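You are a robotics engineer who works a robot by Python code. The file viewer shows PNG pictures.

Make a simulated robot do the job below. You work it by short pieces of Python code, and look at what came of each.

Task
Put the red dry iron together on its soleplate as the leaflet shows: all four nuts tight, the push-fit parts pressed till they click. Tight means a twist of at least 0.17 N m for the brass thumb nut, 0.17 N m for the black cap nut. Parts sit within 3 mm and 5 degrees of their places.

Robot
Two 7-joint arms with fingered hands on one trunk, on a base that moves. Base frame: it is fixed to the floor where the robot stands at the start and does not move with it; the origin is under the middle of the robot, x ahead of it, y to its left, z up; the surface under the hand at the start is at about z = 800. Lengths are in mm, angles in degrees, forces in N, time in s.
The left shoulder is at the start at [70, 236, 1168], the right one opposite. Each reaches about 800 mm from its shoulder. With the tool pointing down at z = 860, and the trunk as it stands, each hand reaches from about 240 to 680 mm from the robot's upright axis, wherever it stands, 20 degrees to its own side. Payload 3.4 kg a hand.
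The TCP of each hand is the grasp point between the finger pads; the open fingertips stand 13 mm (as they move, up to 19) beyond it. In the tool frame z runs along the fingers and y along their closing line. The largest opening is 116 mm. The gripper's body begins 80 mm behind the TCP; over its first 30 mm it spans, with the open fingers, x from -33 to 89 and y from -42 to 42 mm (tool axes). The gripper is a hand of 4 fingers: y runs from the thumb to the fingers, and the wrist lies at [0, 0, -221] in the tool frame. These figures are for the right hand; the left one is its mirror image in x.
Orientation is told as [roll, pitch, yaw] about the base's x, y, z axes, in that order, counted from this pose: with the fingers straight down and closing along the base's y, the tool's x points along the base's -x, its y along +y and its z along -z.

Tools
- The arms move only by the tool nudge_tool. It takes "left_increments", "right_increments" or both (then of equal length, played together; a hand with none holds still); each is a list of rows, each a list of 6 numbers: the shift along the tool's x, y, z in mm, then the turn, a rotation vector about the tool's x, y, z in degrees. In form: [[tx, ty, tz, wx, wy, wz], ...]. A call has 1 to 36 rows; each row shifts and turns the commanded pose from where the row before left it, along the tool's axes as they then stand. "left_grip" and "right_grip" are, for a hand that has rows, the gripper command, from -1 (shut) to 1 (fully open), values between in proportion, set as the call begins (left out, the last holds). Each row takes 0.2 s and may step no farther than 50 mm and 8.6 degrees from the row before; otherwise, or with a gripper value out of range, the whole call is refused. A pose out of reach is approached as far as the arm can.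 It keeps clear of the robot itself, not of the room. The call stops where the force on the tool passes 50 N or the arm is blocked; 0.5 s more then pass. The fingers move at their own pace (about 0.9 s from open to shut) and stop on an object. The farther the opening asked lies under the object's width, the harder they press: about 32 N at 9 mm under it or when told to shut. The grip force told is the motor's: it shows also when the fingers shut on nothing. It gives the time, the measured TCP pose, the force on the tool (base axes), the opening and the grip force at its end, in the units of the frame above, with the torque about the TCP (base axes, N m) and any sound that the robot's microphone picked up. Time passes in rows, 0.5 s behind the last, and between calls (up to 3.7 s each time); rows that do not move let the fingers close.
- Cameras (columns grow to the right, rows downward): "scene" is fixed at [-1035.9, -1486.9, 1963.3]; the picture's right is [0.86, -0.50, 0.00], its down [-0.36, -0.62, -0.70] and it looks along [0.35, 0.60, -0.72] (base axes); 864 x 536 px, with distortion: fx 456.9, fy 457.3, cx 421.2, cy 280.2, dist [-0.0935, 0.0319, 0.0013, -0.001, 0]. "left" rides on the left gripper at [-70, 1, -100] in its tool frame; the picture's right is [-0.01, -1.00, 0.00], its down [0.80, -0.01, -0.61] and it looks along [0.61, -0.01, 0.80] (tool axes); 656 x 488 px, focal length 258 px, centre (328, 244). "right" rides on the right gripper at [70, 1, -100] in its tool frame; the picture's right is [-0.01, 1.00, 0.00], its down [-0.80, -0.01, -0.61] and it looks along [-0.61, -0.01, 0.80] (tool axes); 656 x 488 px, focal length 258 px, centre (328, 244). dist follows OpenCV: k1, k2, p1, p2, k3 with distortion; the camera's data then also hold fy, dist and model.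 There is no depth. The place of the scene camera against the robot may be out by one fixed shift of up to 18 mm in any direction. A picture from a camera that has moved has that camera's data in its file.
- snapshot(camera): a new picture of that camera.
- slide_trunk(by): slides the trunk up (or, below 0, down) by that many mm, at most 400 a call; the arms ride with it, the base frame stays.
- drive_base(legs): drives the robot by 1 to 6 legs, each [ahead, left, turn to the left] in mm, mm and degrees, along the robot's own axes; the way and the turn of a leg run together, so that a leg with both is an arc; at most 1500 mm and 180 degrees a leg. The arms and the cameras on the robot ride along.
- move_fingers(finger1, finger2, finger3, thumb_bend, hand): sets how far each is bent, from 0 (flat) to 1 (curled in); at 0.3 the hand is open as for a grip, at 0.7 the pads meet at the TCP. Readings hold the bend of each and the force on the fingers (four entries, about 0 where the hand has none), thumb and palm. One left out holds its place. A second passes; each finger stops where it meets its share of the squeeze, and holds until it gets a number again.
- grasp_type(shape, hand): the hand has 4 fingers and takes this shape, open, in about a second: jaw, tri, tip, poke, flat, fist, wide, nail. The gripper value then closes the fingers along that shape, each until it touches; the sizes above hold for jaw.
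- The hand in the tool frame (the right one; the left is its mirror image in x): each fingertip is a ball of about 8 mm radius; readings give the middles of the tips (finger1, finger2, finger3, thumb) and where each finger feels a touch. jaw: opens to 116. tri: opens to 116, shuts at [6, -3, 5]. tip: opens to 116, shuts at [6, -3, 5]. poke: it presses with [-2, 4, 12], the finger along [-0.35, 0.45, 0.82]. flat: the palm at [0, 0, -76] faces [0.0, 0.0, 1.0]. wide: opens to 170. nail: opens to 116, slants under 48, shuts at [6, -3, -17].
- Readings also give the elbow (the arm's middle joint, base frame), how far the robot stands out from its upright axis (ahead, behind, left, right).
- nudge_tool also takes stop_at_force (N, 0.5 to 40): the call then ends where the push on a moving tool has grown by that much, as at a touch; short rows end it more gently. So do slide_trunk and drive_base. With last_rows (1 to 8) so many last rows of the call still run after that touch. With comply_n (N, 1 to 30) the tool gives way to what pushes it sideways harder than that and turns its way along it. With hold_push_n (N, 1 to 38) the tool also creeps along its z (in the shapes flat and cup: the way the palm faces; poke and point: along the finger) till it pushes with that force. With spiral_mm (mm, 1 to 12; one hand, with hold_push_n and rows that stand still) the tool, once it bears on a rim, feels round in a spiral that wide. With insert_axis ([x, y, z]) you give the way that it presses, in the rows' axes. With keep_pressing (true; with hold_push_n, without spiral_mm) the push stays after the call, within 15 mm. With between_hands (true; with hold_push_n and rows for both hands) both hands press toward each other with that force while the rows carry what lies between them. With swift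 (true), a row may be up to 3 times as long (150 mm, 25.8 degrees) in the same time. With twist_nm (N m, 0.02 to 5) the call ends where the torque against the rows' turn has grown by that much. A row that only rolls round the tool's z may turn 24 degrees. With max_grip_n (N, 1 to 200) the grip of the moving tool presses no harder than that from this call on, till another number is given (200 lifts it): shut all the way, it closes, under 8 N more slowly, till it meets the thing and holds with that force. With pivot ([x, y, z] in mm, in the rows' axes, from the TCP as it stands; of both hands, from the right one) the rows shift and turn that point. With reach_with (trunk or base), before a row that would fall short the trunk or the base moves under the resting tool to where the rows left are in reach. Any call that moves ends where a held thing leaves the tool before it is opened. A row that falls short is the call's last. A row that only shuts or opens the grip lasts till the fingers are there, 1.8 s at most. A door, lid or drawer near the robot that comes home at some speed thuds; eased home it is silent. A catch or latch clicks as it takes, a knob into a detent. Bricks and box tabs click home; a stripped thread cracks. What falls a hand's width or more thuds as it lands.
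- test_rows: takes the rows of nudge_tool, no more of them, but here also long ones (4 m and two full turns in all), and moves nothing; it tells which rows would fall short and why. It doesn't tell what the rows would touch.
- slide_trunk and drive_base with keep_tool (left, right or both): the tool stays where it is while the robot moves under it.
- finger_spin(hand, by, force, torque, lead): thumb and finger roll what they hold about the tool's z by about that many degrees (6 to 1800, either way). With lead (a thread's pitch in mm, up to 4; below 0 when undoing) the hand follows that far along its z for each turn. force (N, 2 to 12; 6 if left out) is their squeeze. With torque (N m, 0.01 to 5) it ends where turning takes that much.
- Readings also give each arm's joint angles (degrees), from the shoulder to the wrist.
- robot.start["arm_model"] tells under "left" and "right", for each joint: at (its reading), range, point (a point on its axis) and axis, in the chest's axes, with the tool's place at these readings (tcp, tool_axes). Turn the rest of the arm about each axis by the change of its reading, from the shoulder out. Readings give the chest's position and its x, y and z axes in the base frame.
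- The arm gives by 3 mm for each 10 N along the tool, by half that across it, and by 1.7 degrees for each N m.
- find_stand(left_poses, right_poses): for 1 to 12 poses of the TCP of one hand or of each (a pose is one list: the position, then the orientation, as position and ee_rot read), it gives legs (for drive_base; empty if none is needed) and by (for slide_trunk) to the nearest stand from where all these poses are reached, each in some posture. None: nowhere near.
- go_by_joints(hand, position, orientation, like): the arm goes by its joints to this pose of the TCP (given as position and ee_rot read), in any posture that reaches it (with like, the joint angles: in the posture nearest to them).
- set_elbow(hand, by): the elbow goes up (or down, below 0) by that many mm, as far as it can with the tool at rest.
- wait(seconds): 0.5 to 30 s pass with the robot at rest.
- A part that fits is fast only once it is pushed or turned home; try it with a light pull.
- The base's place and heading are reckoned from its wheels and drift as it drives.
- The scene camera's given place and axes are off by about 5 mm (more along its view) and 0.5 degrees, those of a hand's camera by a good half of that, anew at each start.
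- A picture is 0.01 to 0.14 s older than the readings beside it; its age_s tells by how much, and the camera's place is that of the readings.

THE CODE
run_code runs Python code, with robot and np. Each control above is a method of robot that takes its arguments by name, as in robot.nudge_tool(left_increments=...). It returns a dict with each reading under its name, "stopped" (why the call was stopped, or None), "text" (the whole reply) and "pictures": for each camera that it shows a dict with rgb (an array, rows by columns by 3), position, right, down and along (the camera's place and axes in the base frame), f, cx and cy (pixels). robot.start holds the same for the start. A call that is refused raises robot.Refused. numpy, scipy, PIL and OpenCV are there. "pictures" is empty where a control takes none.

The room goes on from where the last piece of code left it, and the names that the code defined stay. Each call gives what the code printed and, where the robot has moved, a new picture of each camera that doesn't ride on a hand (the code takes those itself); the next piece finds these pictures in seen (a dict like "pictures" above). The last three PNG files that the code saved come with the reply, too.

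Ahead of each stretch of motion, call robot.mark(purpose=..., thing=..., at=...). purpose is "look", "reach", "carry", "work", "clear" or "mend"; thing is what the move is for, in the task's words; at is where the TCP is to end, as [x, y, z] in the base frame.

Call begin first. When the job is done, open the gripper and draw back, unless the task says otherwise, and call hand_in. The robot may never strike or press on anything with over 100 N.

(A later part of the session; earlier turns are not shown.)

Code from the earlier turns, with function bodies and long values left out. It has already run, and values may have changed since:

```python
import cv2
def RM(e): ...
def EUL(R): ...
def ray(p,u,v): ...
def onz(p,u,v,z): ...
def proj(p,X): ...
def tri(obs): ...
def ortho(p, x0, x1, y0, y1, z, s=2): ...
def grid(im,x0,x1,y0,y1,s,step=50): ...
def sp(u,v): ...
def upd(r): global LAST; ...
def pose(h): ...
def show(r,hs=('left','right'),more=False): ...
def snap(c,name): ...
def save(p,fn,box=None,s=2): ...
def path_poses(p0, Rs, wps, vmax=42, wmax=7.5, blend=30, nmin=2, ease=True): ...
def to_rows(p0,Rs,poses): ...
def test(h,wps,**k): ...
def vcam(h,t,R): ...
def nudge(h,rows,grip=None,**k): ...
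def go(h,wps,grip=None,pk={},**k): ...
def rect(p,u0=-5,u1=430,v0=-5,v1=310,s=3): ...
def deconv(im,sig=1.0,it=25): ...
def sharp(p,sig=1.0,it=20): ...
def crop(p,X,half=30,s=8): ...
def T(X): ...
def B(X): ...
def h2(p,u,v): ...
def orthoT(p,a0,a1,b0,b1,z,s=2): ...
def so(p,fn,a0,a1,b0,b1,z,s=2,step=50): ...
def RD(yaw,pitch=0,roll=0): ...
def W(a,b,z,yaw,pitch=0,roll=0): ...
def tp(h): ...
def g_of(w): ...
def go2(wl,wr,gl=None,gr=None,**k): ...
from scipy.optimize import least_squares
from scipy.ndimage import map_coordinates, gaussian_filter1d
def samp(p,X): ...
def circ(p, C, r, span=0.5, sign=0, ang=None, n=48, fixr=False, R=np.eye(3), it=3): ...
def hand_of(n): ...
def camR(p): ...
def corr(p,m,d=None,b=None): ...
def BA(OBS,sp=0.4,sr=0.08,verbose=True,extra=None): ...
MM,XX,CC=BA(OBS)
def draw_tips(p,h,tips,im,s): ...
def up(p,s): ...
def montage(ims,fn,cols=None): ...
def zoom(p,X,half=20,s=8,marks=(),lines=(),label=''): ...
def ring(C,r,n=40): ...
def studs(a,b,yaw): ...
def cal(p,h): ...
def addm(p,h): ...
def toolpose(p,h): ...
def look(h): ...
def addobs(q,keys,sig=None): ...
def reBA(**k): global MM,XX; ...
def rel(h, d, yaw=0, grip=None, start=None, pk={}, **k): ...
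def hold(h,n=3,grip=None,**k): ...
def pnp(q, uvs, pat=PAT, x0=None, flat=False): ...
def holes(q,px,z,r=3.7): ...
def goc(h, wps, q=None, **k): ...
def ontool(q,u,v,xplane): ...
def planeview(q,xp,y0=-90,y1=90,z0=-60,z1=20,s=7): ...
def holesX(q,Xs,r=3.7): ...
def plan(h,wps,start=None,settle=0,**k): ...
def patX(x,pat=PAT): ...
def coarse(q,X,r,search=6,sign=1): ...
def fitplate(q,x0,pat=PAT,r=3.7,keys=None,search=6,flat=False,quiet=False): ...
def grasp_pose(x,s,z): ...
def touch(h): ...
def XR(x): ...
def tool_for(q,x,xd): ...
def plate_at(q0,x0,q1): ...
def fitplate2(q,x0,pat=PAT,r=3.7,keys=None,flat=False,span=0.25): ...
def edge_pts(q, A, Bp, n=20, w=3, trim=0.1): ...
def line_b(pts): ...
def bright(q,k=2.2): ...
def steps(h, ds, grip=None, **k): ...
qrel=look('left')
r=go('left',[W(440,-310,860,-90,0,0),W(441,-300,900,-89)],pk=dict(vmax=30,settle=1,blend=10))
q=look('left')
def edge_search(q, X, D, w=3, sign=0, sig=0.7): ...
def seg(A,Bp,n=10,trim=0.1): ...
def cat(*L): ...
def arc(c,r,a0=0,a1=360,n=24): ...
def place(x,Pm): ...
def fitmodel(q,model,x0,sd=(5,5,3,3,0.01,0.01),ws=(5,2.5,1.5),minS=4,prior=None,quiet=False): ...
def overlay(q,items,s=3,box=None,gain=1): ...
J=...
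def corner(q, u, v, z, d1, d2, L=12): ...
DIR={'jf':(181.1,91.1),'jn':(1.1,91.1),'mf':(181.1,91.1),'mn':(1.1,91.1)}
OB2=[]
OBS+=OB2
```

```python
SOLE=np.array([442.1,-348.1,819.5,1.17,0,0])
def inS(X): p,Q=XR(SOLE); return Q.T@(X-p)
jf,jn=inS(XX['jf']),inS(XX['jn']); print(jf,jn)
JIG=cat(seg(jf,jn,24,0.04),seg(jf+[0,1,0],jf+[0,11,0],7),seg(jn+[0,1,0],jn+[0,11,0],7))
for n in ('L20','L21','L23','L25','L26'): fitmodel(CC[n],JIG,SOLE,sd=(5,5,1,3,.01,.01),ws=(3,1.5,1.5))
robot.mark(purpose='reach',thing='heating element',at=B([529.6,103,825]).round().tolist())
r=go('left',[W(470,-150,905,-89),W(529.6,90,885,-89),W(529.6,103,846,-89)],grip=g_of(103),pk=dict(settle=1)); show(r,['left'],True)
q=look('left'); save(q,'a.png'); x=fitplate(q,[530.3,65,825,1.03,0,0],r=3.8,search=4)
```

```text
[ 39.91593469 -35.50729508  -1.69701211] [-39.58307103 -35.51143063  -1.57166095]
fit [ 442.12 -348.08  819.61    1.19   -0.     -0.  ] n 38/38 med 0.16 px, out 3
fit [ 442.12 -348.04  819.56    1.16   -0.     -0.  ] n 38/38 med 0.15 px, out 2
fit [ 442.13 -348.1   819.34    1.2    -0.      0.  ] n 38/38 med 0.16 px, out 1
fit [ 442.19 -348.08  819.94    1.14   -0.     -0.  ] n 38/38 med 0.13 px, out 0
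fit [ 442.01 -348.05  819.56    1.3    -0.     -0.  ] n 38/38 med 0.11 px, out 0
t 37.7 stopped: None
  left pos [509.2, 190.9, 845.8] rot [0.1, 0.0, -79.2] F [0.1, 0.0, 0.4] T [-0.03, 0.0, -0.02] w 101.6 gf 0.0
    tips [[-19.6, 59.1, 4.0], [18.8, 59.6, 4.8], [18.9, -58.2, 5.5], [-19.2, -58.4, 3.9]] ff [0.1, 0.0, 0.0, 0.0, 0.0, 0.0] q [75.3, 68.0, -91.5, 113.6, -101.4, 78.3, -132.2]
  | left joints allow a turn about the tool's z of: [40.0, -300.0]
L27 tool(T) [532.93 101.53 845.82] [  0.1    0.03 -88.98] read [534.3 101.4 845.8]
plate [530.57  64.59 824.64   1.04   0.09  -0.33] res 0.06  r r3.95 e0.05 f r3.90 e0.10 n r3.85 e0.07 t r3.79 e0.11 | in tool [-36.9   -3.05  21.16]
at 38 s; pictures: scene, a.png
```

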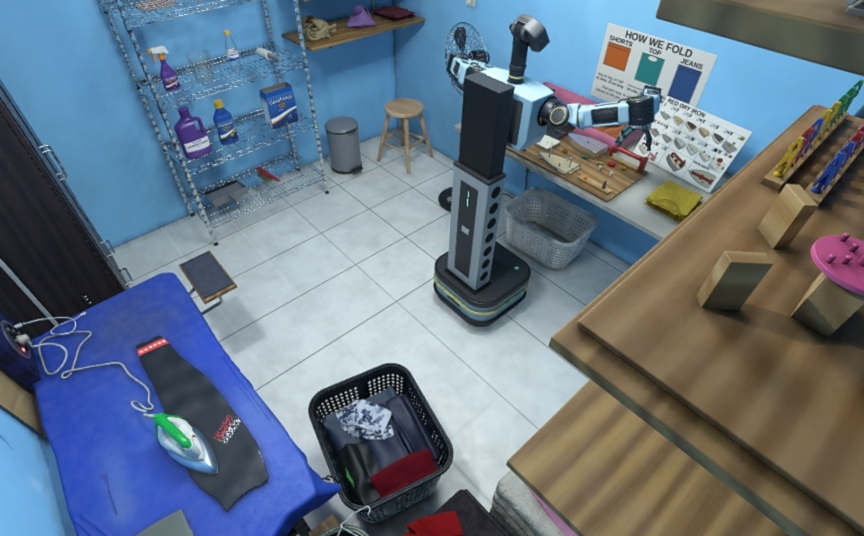

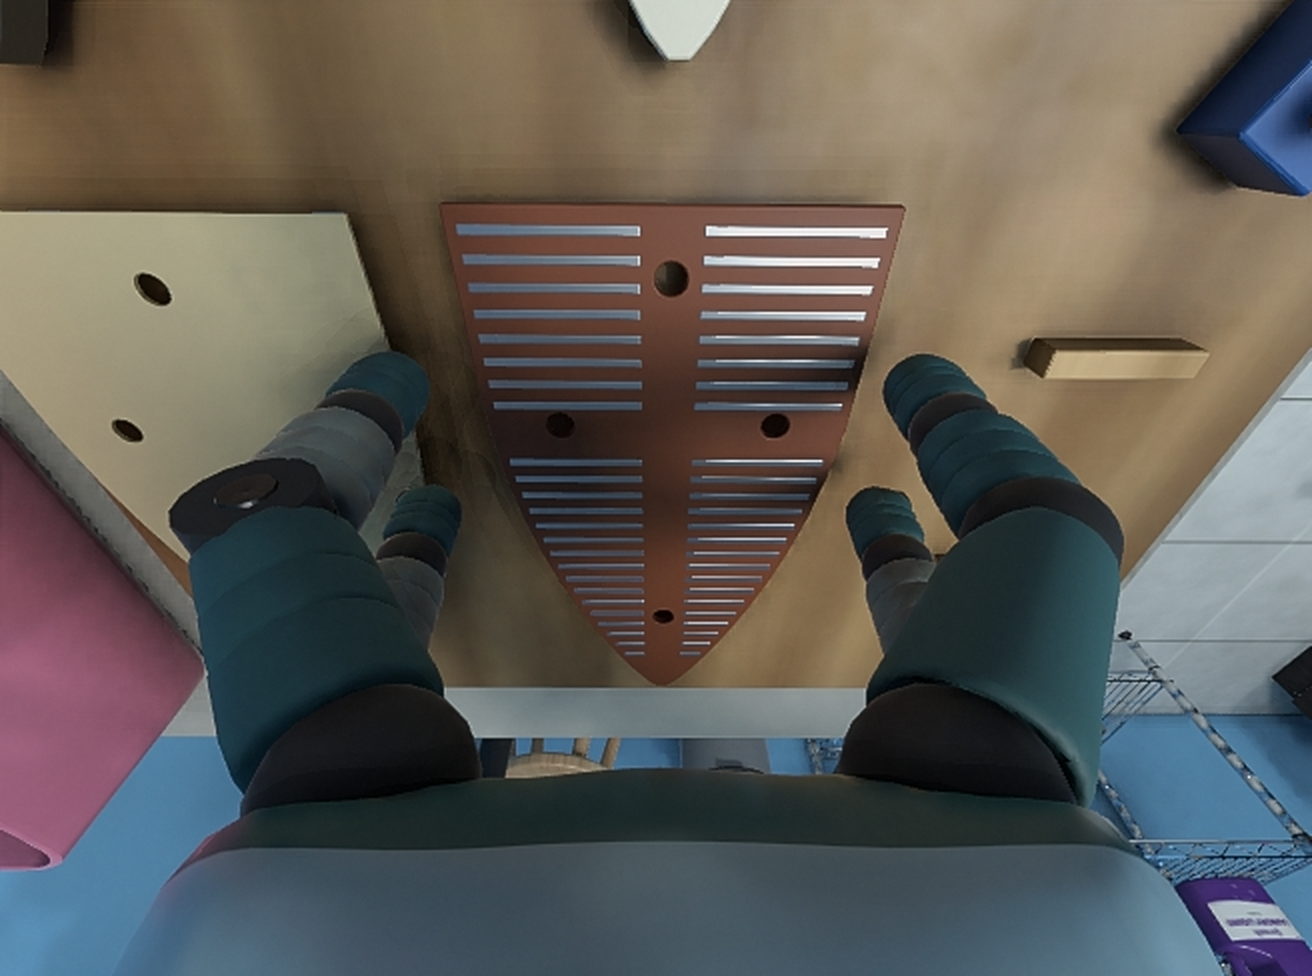

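```python
a,b,z,yw=grasp_pose(x,39,x[2]+0.2)
r=goc('left',[W(a,b,z+17,yw),W(a,b,z,yw)],q,pk=dict(vmax=6,blend=3),stop_at_force=3); show(r,['left'],True)
q=look('left'); x=fitplate(q,x,r=3.8,search=3)
it=q['tool'][1].T@(B(x[:3])-q['tool'][0])
if abs(it[2])<1.3 and abs(it[1])<1.5:
    r=hold('left',4,grip=g_of(91),max_grip_n=5); show(r,['left'],True); touch('left')
    q=look('left'); x=fitplate(q,x,r=3.8,search=3); save(q,'a.png')
```

```text
t 39.5 stopped: None
  left pos [501.6, 192.2, 824.6] rot [0.1, 0.0, -79.2] F [-0.2, 0.4, -1.1] T [0.03, 0.02, 0.02] w 101.6 gf 0.1
    tips [[-19.6, 59.1, 4.0], [18.8, 59.6, 4.8], [18.9, -58.2, 5.5], [-19.2, -58.4, 3.9]] ff [0.0, 0.0, 0.3, 0.0, 0.0, 0.0] q [72.9, 67.9, -92.6, 113.1, -103.6, 75.5, -132.0]
  | left joints allow a turn about the tool's z of: [40.0, -300.0]
L28 tool(T) [527.56 103.71 823.5 ] [  0.1    0.03 -89.04] read [527.  104.  824.6]
plate [530.    65.77 822.89   0.97   0.08   0.03] res 0.10  r r3.95 e0.05 f r3.87 e0.13 n r3.84 e0.06 t r3.77 e0.08 | in tool [-37.98   1.81   0.59]
at 39 s; pictures: scene
```

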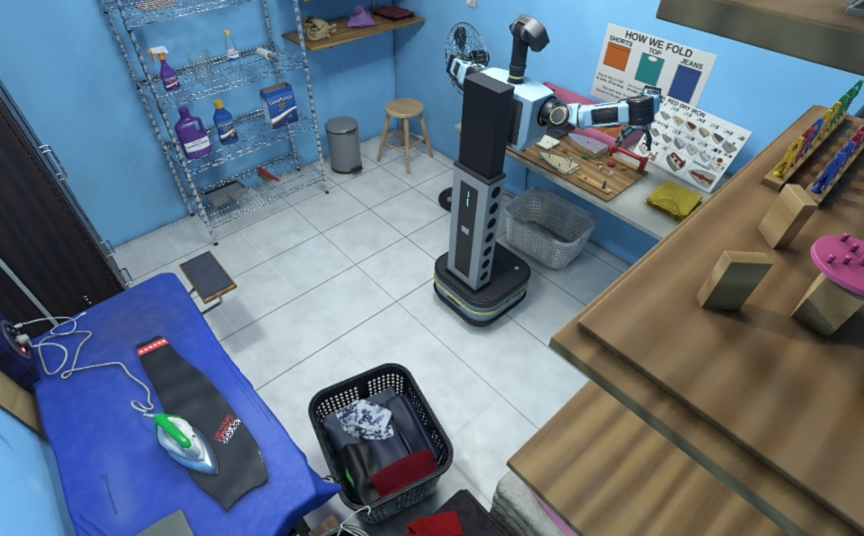

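```python
r=nudge('left',[[0,1.3,0,0,0,0]]+[[0]*6]*3,grip=g_of(91),max_grip_n=5); show(r,['left'],True); touch('left')
q=look('left'); x=fitplate(q,x,r=3.8,search=3); save(q,'a.png')
```

```text
t 40.8 stopped: None
  left pos [504.4, 192.8, 825.7] rot [0.1, 0.0, -79.2] F [-0.3, 0.1, 0.5] T [-0.02, 0.0, -0.03] w 91.7 gf 1.8
    tips [[-19.2, 55.6, 3.8], [19.5, 53.8, 4.3], [18.4, -53.2, 4.9], [-19.1, -54.6, 4.4]] ff [3.9, 1.3, 1.3, 0.0, 3.9, 0.0] q [73.0, 67.8, -92.6, 112.8, -103.5, 75.6, -132.2]
  | left joints allow a turn about the tool's z of: [40.0, -300.0]
   touch [[-19.3, 49.0, 1.0], [16.2, 46.3, 2.0], [16.8, -47.0, 1.8], [-19.1, -49.2, 1.5]] mean F [0.27, -0.06, 0.08]
L29 tool(T) [527.84 104.4  825.27] [  0.01   0.06 -88.98] read [529.9 104.1 825.7]
plate [528.65  65.92 825.25   0.52  -0.42   0.1 ] res 0.08  r r3.93 e0.05 f r3.88 e0.12 n r3.83 e0.08 t r3.66 e0.10 | in tool [-38.48   0.13  -0.03]
at 41 s; pictures: scene, a.png
```

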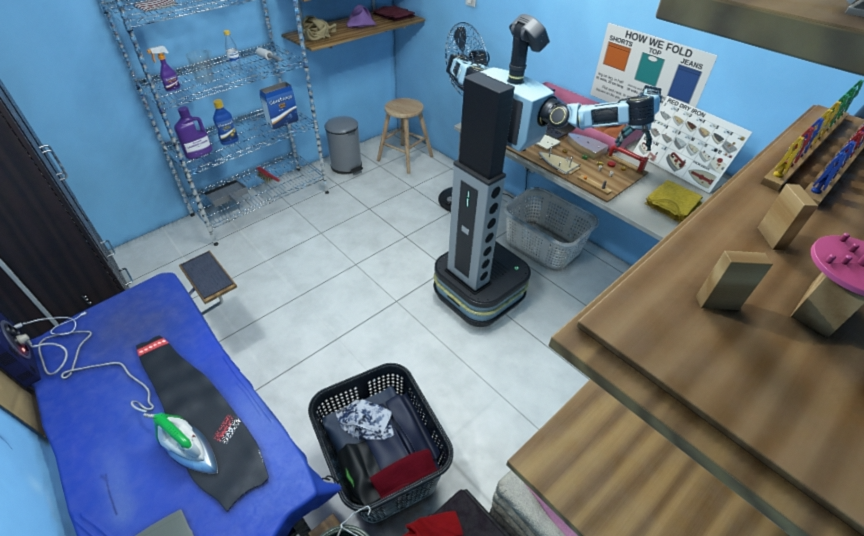

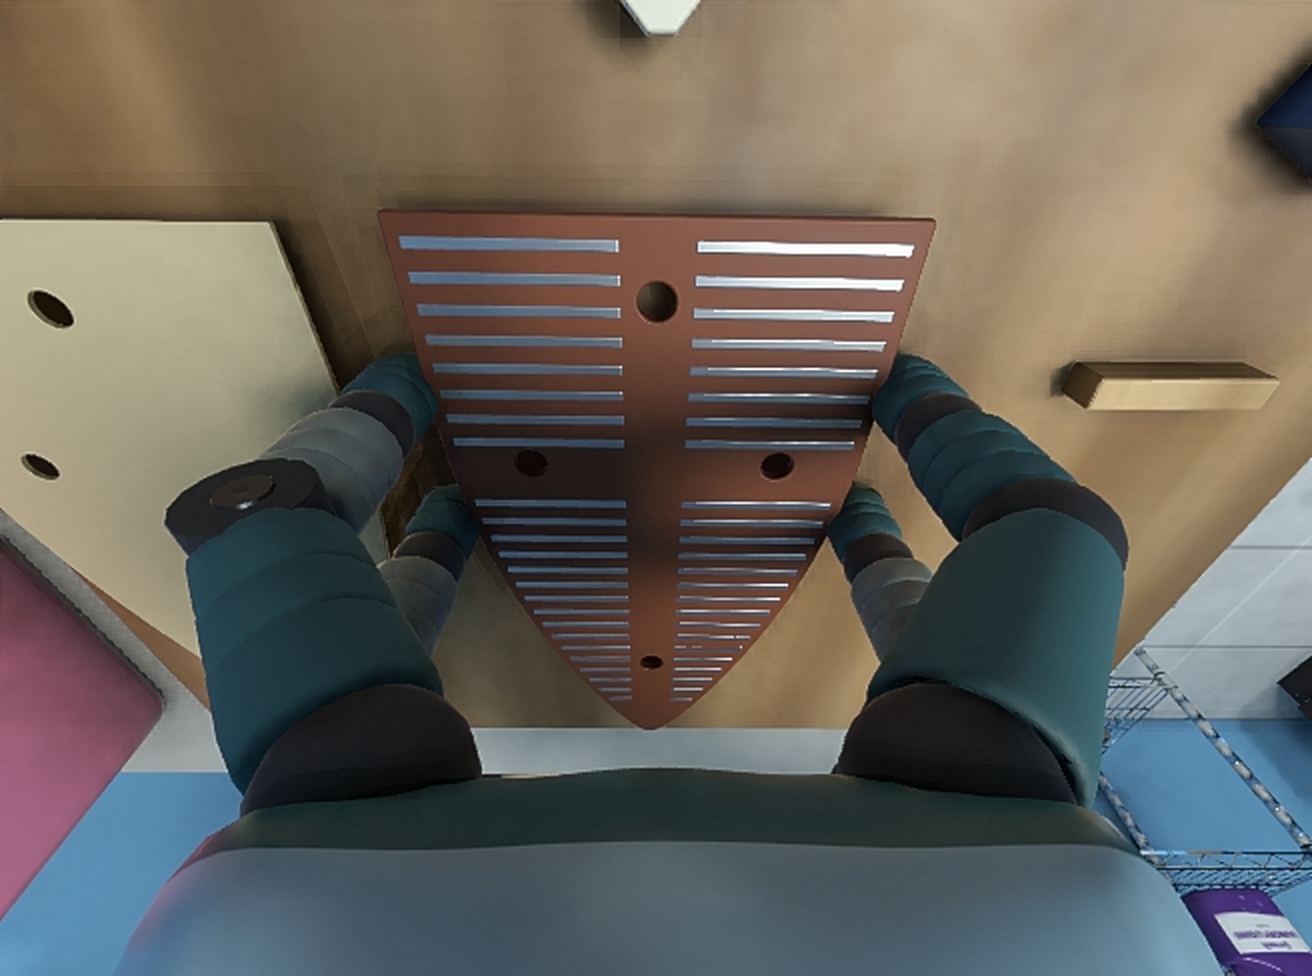

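```python
r=hold('left',2,grip=g_of(85),max_grip_n=5); show(r,['left'],True); touch('left')
q=look('left'); x=fitplate(q,x,r=3.8,search=3)
def carry_plate(q,x,zt,via,vmax=32):
    tg=tool_for(q,x,[SOLE[0],SOLE[1],zt,SOLE[3],0,0])
    t,R=q['tool']
    rows=plan('left',[(t+[0,0,16],R)]+via+[(tg[0]+B([0,45,12]),tg[1]),tg],start=q['tool'],vmax=vmax,blend=14,settle=2)
    r0=np.array(rows[0]); rows=[(r0*0.3).tolist(),(r0*0.7).tolist()]+rows[1:]
    return nudge('left',rows)
robot.mark(purpose='carry',thing='heating element',at=B([441.6,-310,836]).round().tolist())
q0,x0=q,x
r=carry_plate(q,x,885,[W(520,70,885,-89)]); show(r,['left'],True); touch('left')
q=look('left'); save(q,'a.png'); x=fitplate2(q,plate_at(q0,x0,q),r=3.9); xs=fitmodel(q,JIG,SOLE,sd=(5,5,1,3,.01,.01),ws=(6,3,1.5))
```

```text
t 41.4 stopped: None
  left pos [504.4, 192.8, 825.7] rot [0.1, 0.0, -79.2] F [0.0, 0.3, 0.1] T [0.0, 0.0, 0.03] w 91.4 gf 5.1
    tips [[-19.2, 55.6, 3.8], [18.7, 53.5, 5.6], [19.1, -51.9, 4.7], [-18.8, -53.9, 3.9]] ff [5.9, 2.9, 2.7, 0.0, 6.3, 0.0] q [73.0, 67.8, -92.5, 112.8, -103.5, 75.6, -132.2]
  | left joints allow a turn about the tool's z of: [40.0, -300.0]
   touch [[-18.8, 49.3, 0.8], [16.6, 47.3, 1.5], [16.7, -46.8, 3.4], [-19.1, -48.9, 1.6]] mean F [0.04, 0.1, 0.28]
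L30 tool(T) [527.95 104.46 825.27] [  0.     0.05 -88.99] read [529.9 104.1 825.7]
plate [528.68  65.99 824.89   0.51  -0.2    0.12] res 0.08  r r3.96 e0.04 f r3.94 e0.10 n r3.84 e0.09 t r3.70 e0.07 | in tool [-38.47   0.05   0.35]
t 46.0 stopped: None
  left pos [487.5, -230.4, 886.6] rot [0.1, 0.3, -78.6] F [-0.1, -0.7, -1.1] T [0.01, 0.04, -0.01] w 91.3 gf 5.2
    tips [[-19.2, 55.6, 3.8], [18.7, 53.5, 5.6], [19.1, -51.9, 4.7], [-18.8, -53.9, 3.9]] ff [6.0, 2.9, 2.8, 0.0, 5.9, 0.1] q [79.0, -6.9, -91.8, 89.7, -101.1, 89.7, -81.7]
  | left joints allow a turn about the tool's z of: [90.0, -270.0]
   touch [[-18.2, 50.6, 1.0], [17.9, 47.5, 2.9], [16.6, -46.1, 1.5], [-19.4, -47.9, 0.4]] mean F [0.19, -0.12, -0.67]
L31 tool(T) [ 441.24 -312.02  886.31] [  0.13   0.24 -88.49] read [ 441.2 -310.   886.6]
plate [ 442.28 -351.2   886.62    0.89   -0.76   -0.33] res 0.20  r r3.64 e0.30 f r3.79 e0.13 n r3.90 e0.08 t r3.64 e0.07 | in tool [-39.19   0.01  -0.47]
fit [ 442.29 -349.27  819.79    1.1    -0.     -0.  ] n 38/38 med 0.17 px, out 3
at 46 s; pictures: scene, a.png
```

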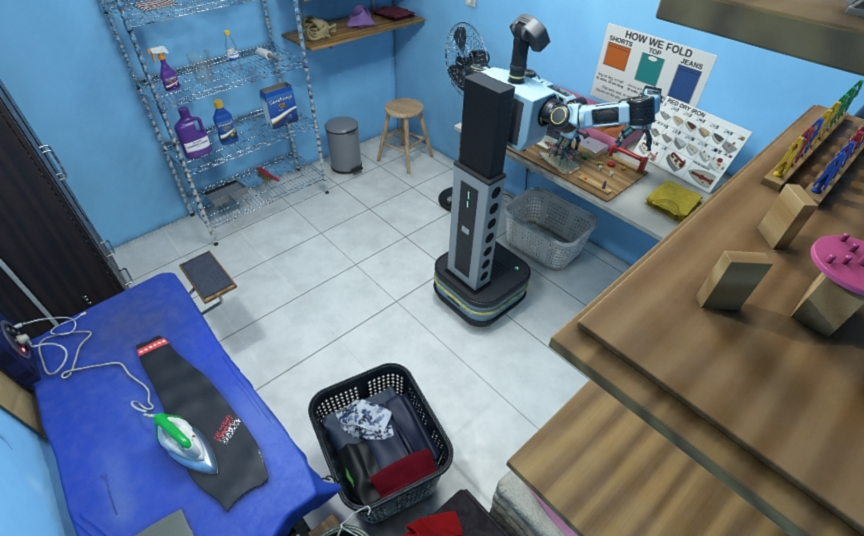

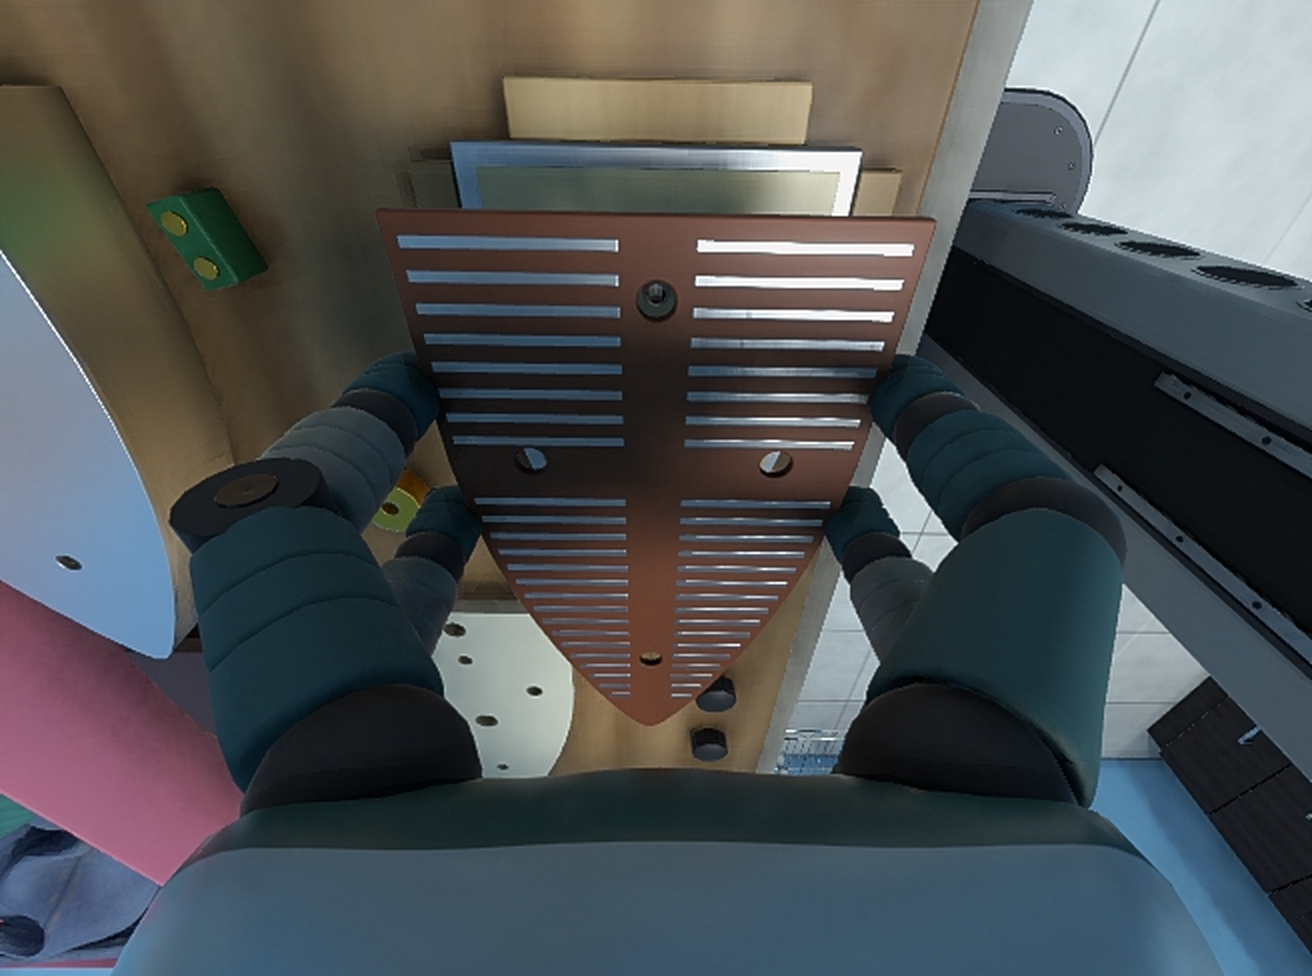

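```python
def align(q,x,xs,ztop,**k):
    tg=tool_for(q,x,[xs[0],xs[1],ztop+xs[2]-819.5,xs[3],x[4]*0.4,x[5]*0.4])
    return goc('left',[tg],q,pk=dict(vmax=4,settle=1),**k)
def check_plate(q0,x0,r_):
    q=look('left'); x=fitplate2(q,plate_at(q0,x0,q),r=r_); xs=fitmodel(q,JIG,SOLE,sd=(5,5,1,3,.01,.01),ws=(6,3,1.5))
    d=(T(place(xs,[[0,0,0],[0,118,0]]))-T(place(x,[[0,0,0],[0,118,0]])))[:,:2]; print('stud - hole',d.round(2).tolist(),'top over sole',round(x[2]-xs[2],1))
    return q,x,xs,d
r=align(q,x,xs,881,stop_at_force=2.5); show(r,['left'])
q,x,xs,d=check_plate(q,x,3.9)
Xs=patX(x); montage([zoom(bright(q),Xs['r'],14,24),zoom(q,Xs['t'],14,24)],'a.png')
if np.abs(d).max()<1.2 and not r['stopped']:
    m=d.mean(0)*0.7
    r=steps('left',[[m[0],m[1],-1],[0,0,-2],[0,0,-3],[0,0,-4]]+[[0,0,-5]]*4+[[0,0,-4]]*3+[[0,0,-2.5]],stop_at_force=2.5); show(r,['left'],True); touch('left')
    q=look('left'); save(q,'b.png')
```

```text
t 47.3 stopped: None
  left pos [488.5, -228.8, 880.8] rot [-0.3, 0.8, -78.2] F [1.1, 0.0, -0.5] T [-0.02, 0.02, 0.01] w 91.3 gf 4.9
  | left joints allow a turn about the tool's z of: [90.0, -270.0]
L32 tool(T) [ 442.78 -309.31  881.25] [ -0.25   0.69 -87.97] read [ 442.4 -308.6  880.8]
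plate [ 444.61 -348.74  882.02    1.63   -0.75    0.33] res 0.22  r r3.49 e0.23 f r3.46 e0.22 n r3.87 e0.08 t r3.77 e0.06 | in tool [-39.45   0.42  -1.25]
fit [ 443.19 -349.1   819.37    1.13   -0.     -0.  ] n 38/38 med 0.17 px, out 3
stud - hole [[-1.42, -0.36], [-0.39, -0.33]] top over sole 62.6
at 47 s; pictures: scene, a.png
```

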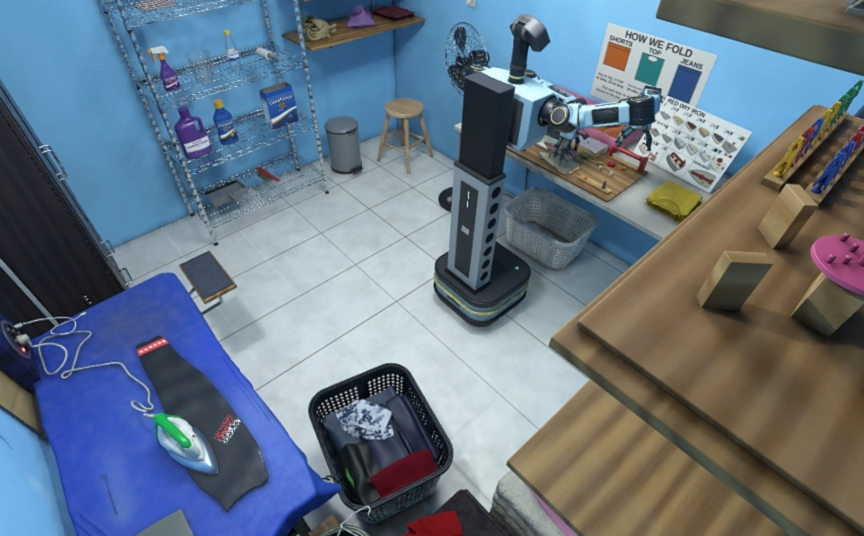

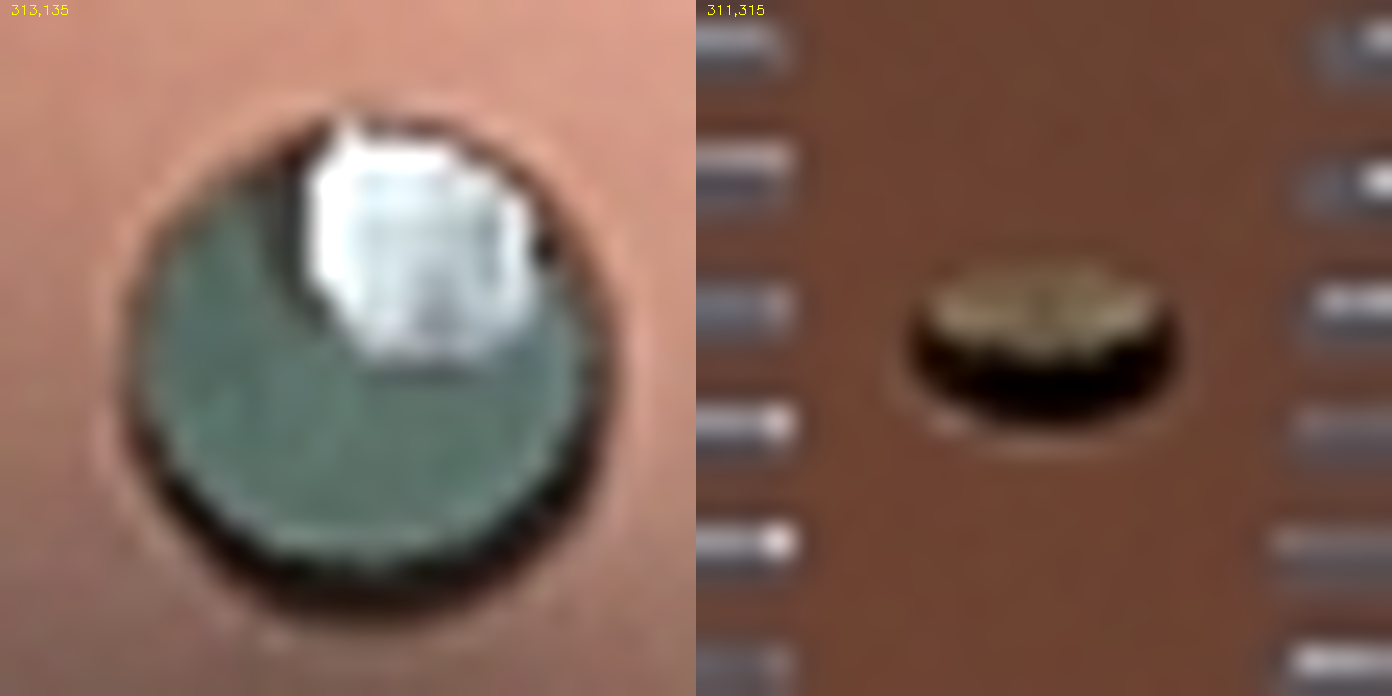

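```python
r=steps('left',[[-0.7,-0.3,-1,-0.2],[0,0,-2],[0,0,-3],[0,0,-4]]+[[0,0,-5]]*4+[[0,0,-4]]*3+[[0,0,-2.5]],stop_at_force=2.5); show(r,['left'],True); touch('left')
q=look('left'); save(q,'b.png')
```

```text
t 49.0 stopped: stopped in row 6 (left hand): the force on the tool changed by as much as was asked; the commanded pose now lies on the row's line, as far along as the tool got
  left pos [487.2, -229.5, 872.1] rot [-0.4, 0.7, -78.7] F [0.3, -0.6, -0.7] T [-0.04, 0.02, 0.0] w 91.3 gf 5.6
    tips [[-19.2, 55.6, 3.8], [18.7, 53.5, 5.6], [19.1, -51.9, 4.7], [-18.8, -53.9, 3.9]] ff [6.1, 3.1, 2.8, 0.0, 6.2, 0.0] q [77.8, -6.9, -93.4, 88.7, -101.7, 88.5, -82.3]
  | left joints allow a turn about the tool's z of: [90.0, -270.0]
  | stopped in row 6 (left hand): the force on the tool changed by as much as was asked; the commanded pose now lies on the row's line, as far along as the tool got
   touch [[-18.9, 49.2, 0.9], [18.3, 46.5, 2.0], [16.5, -46.1, 1.9], [-20.0, -47.8, 0.4]] mean F None
L33 tool(T) [ 440.95 -308.05  870.42] [ -0.43   0.77 -88.4 ] read [ 441.  -309.1  872.1]
at 49 s; pictures: scene, b.png
```

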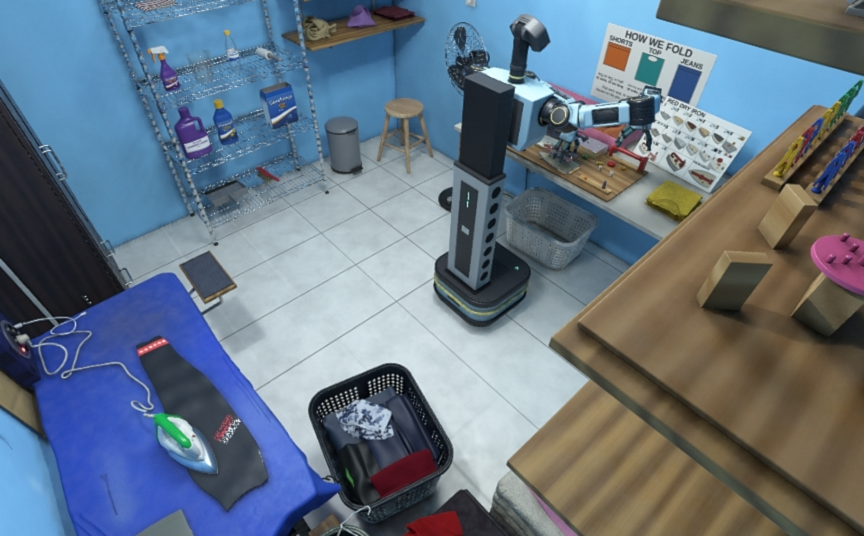

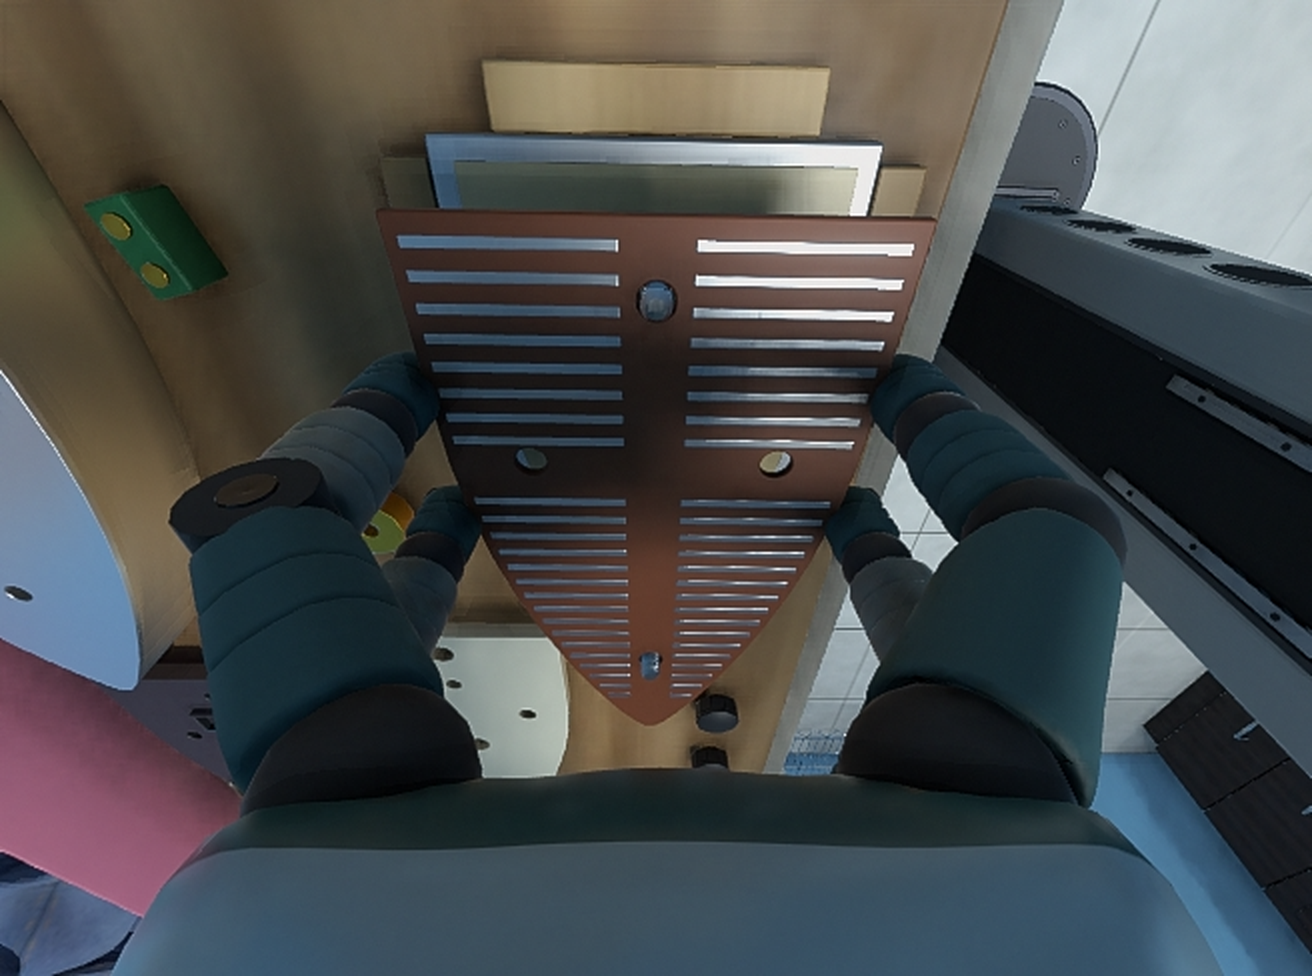

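```python
r=steps('left',[[0,-0.7,-1],[0,0,-3]]+[[0,0,-5]]*4+[[0,0,-4]]*2+[[0,0,-2.5]],stop_at_force=4); show(r,['left'],True); touch('left')
q=look('left'); save(q,'b.png')
if not r['stopped']:
    robot.mark(purpose='clear',thing='heating element',at=B([441,-300,900]).round().tolist())
    r=hold('left',2,grip=g_of(105)); q=look('left'); save(q,'a.png')
```

```text
t 51.3 stopped: None
  left pos [488.1, -228.6, 835.9] rot [-0.4, 0.7, -78.7] F [-0.1, 0.6, -0.4] T [0.0, 0.02, 0.0] w 91.3 gf 4.8
    tips [[-19.2, 55.6, 3.8], [18.7, 53.5, 5.6], [19.1, -51.9, 4.7], [-18.8, -53.9, 3.9]] ff [6.0, 3.1, 2.8, 0.0, 6.2, 0.1] q [75.0, -7.4, -96.9, 86.2, -104.2, 84.9, -83.3]
  | left joints allow a turn about the tool's z of: [90.0, -270.0]
   touch [[-19.6, 48.8, 0.4], [18.6, 47.3, 2.4], [17.1, -45.8, 2.4], [-18.8, -48.6, 1.0]] mean F None
L34 tool(T) [ 440.81 -309.56  836.22] [ -0.42   0.77 -88.45] read [ 442.1 -308.3  835.9]
L35 tool(T) [ 440.71 -309.83  836.54] [ -0.41   0.8  -88.45] read [ 442.  -308.6  836.2]
at 53 s; pictures: scene, b.png, a.png
```

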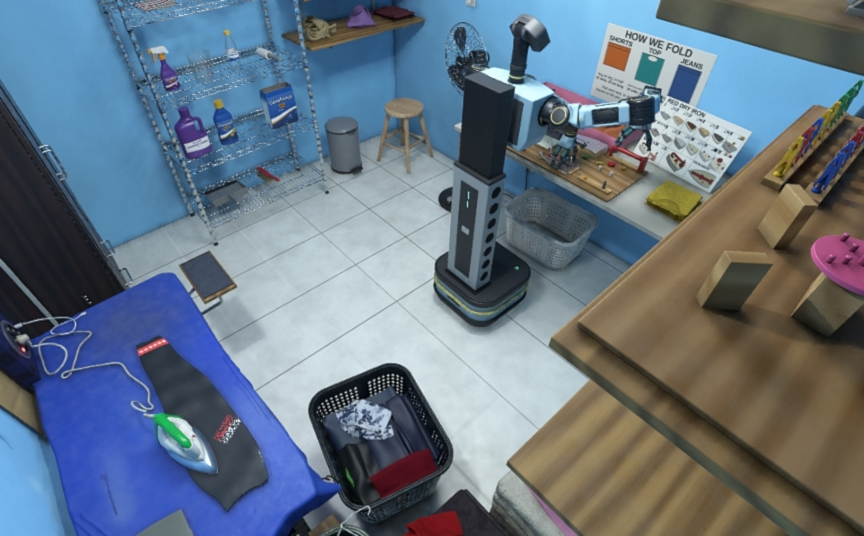

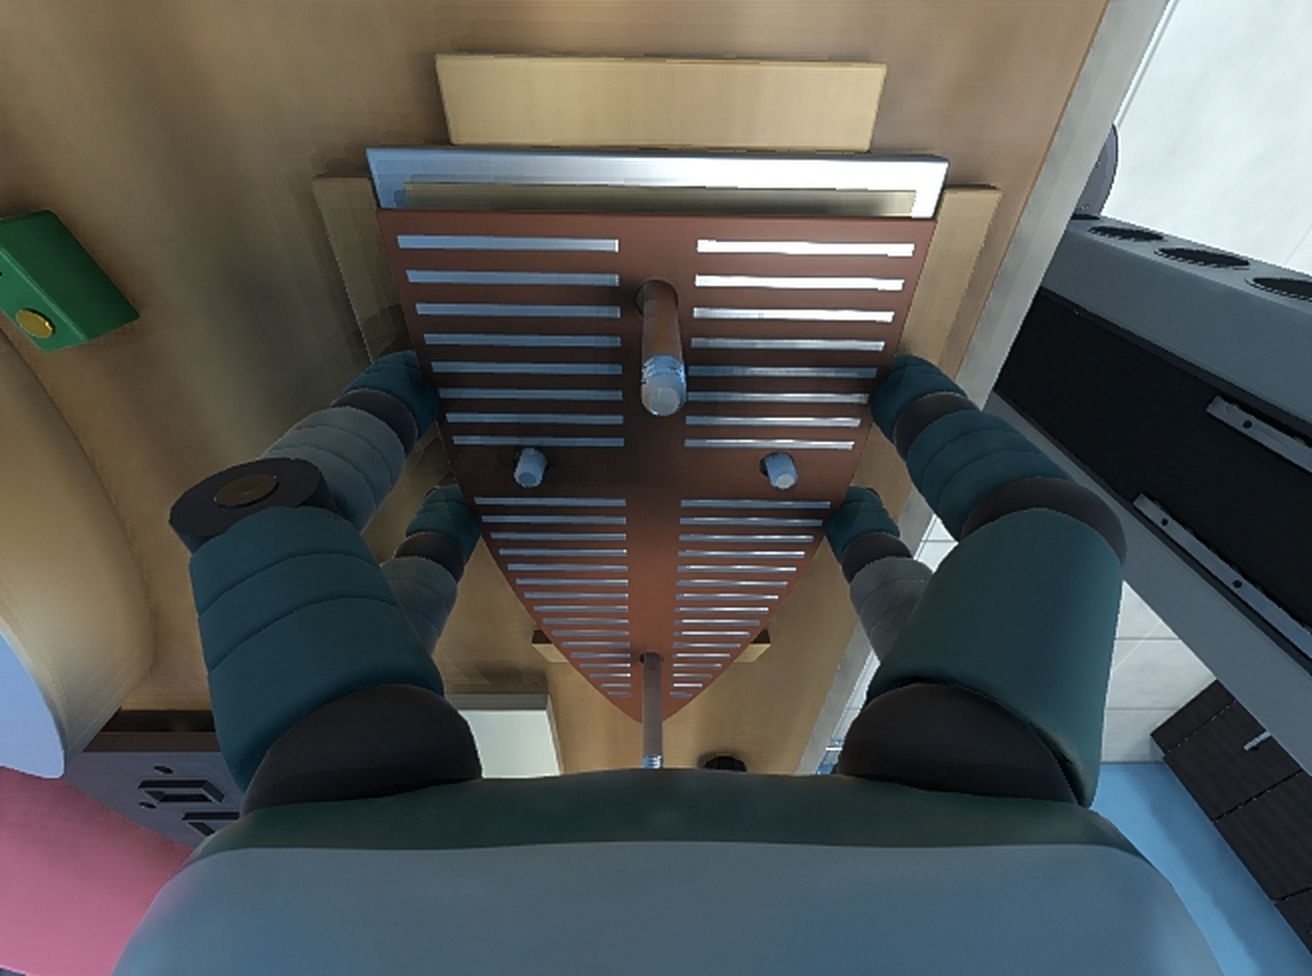

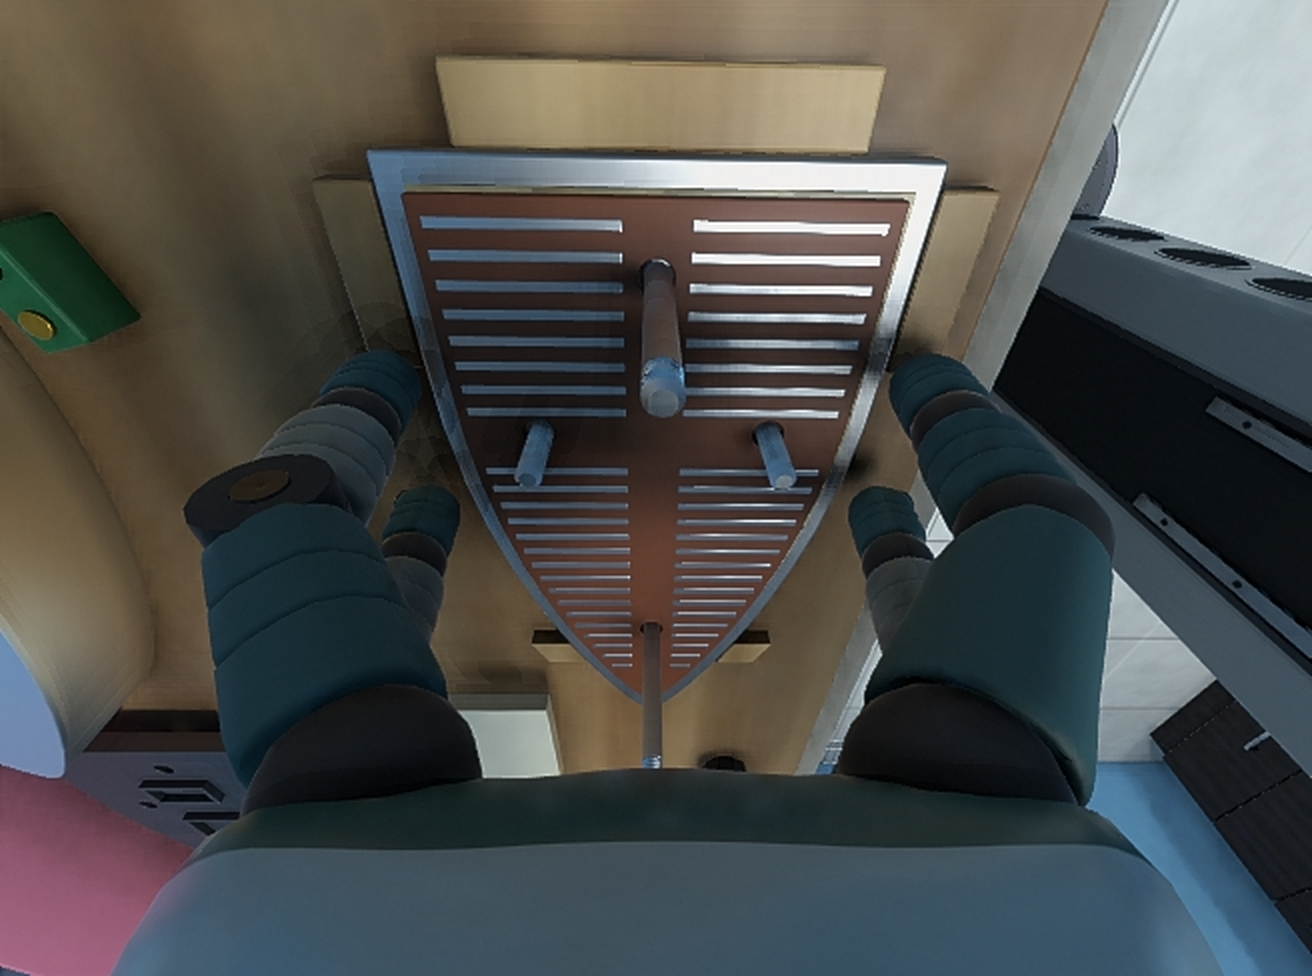

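```python
for n,pts in (('L27',[(0,422),(203,660),(60,862)]),('L29',[(0,545),(160,700)]),('L3',[(0,447),(133,600),(8,720)]),('L2',[(110,0),(62,378)])):
    print(n,[T(onz(CC[n],u/2,v/2,801)).round(0).tolist() for u,v in pts])
print(T(tri([h2(CC['L27'],60,858),h2(CC['L3'],10,718)])[0]))
print([T(onz(CC['R1'],u/2,v/2,z)).round(0).tolist() for u,v,z in ((1200,541,801),(1200,618,880),(1200,618,900),(1200,618,920))])
```

```text
L27 [[744.0, 121.0, 801.0], [744.0, 251.0, 801.0], [995.0, 528.0, 801.0]]
L29 [[744.0, 159.0, 801.0], [743.0, 253.0, 801.0]]
L3 [[745.0, 146.0, 801.0], [748.0, 258.0, 801.0], [932.0, 403.0, 801.0]]
L2 [[746.0, 15.0, 801.0], [741.0, 253.0, 801.0]]
[741.05855508 252.37463322 880.29444124]
[[748.0, -99.0, 801.0], [748.0, -165.0, 880.0], [723.0, -197.0, 900.0], [697.0, -229.0, 920.0]]
at 53 s; pictures: none, as the robot has not moved
```

```python
robot.mark(purpose='reach',thing='second mica sheet',at=B([649,109,824]).round().tolist())
r=go('left',[W(441,-309,896,-89),W(500,-190,905,-89),W(645,95,885,-89),W(647.5,109,845,-89)],pk=dict(settle=2,blend=16)); show(r,['left'],True)
q=look('left'); save(q,'a.png'); x=fitplate(q,[649.7,70.3,823.6,1.07,0,0],r=3.7,search=4)
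```

```text
t 56.9 stopped: None
  left pos [616.5, 215.7, 844.3] rot [0.3, 0.1, -79.0] F [0.2, 0.5, 0.3] T [0.0, -0.01, -0.04] w 106.6 gf 0.0
    tips [[-18.7, 59.7, 4.7], [19.0, 60.1, 4.9], [19.1, -60.9, 4.9], [-19.5, -59.9, 6.2]] ff [0.0, 0.1, 0.0, 0.1, 0.1, 0.1] q [77.1, 49.8, -89.3, 82.3, -97.3, 79.5, -145.9]
  | left joints allow a turn about the tool's z of: [20.0, -320.0]
L36 tool(T) [645.11 108.69 845.37] [  0.25   0.05 -88.89] read [644.2 107.6 844.3]
plate [649.96  70.94 822.6    0.96   0.32   0.09] res 0.02  r r3.70 e0.05 f r3.56 e0.08 n r3.65 e0.09 t r3.64 e0.12 | in tool [-37.86   4.02  22.75]
at 57 s; pictures: scene, a.png
```

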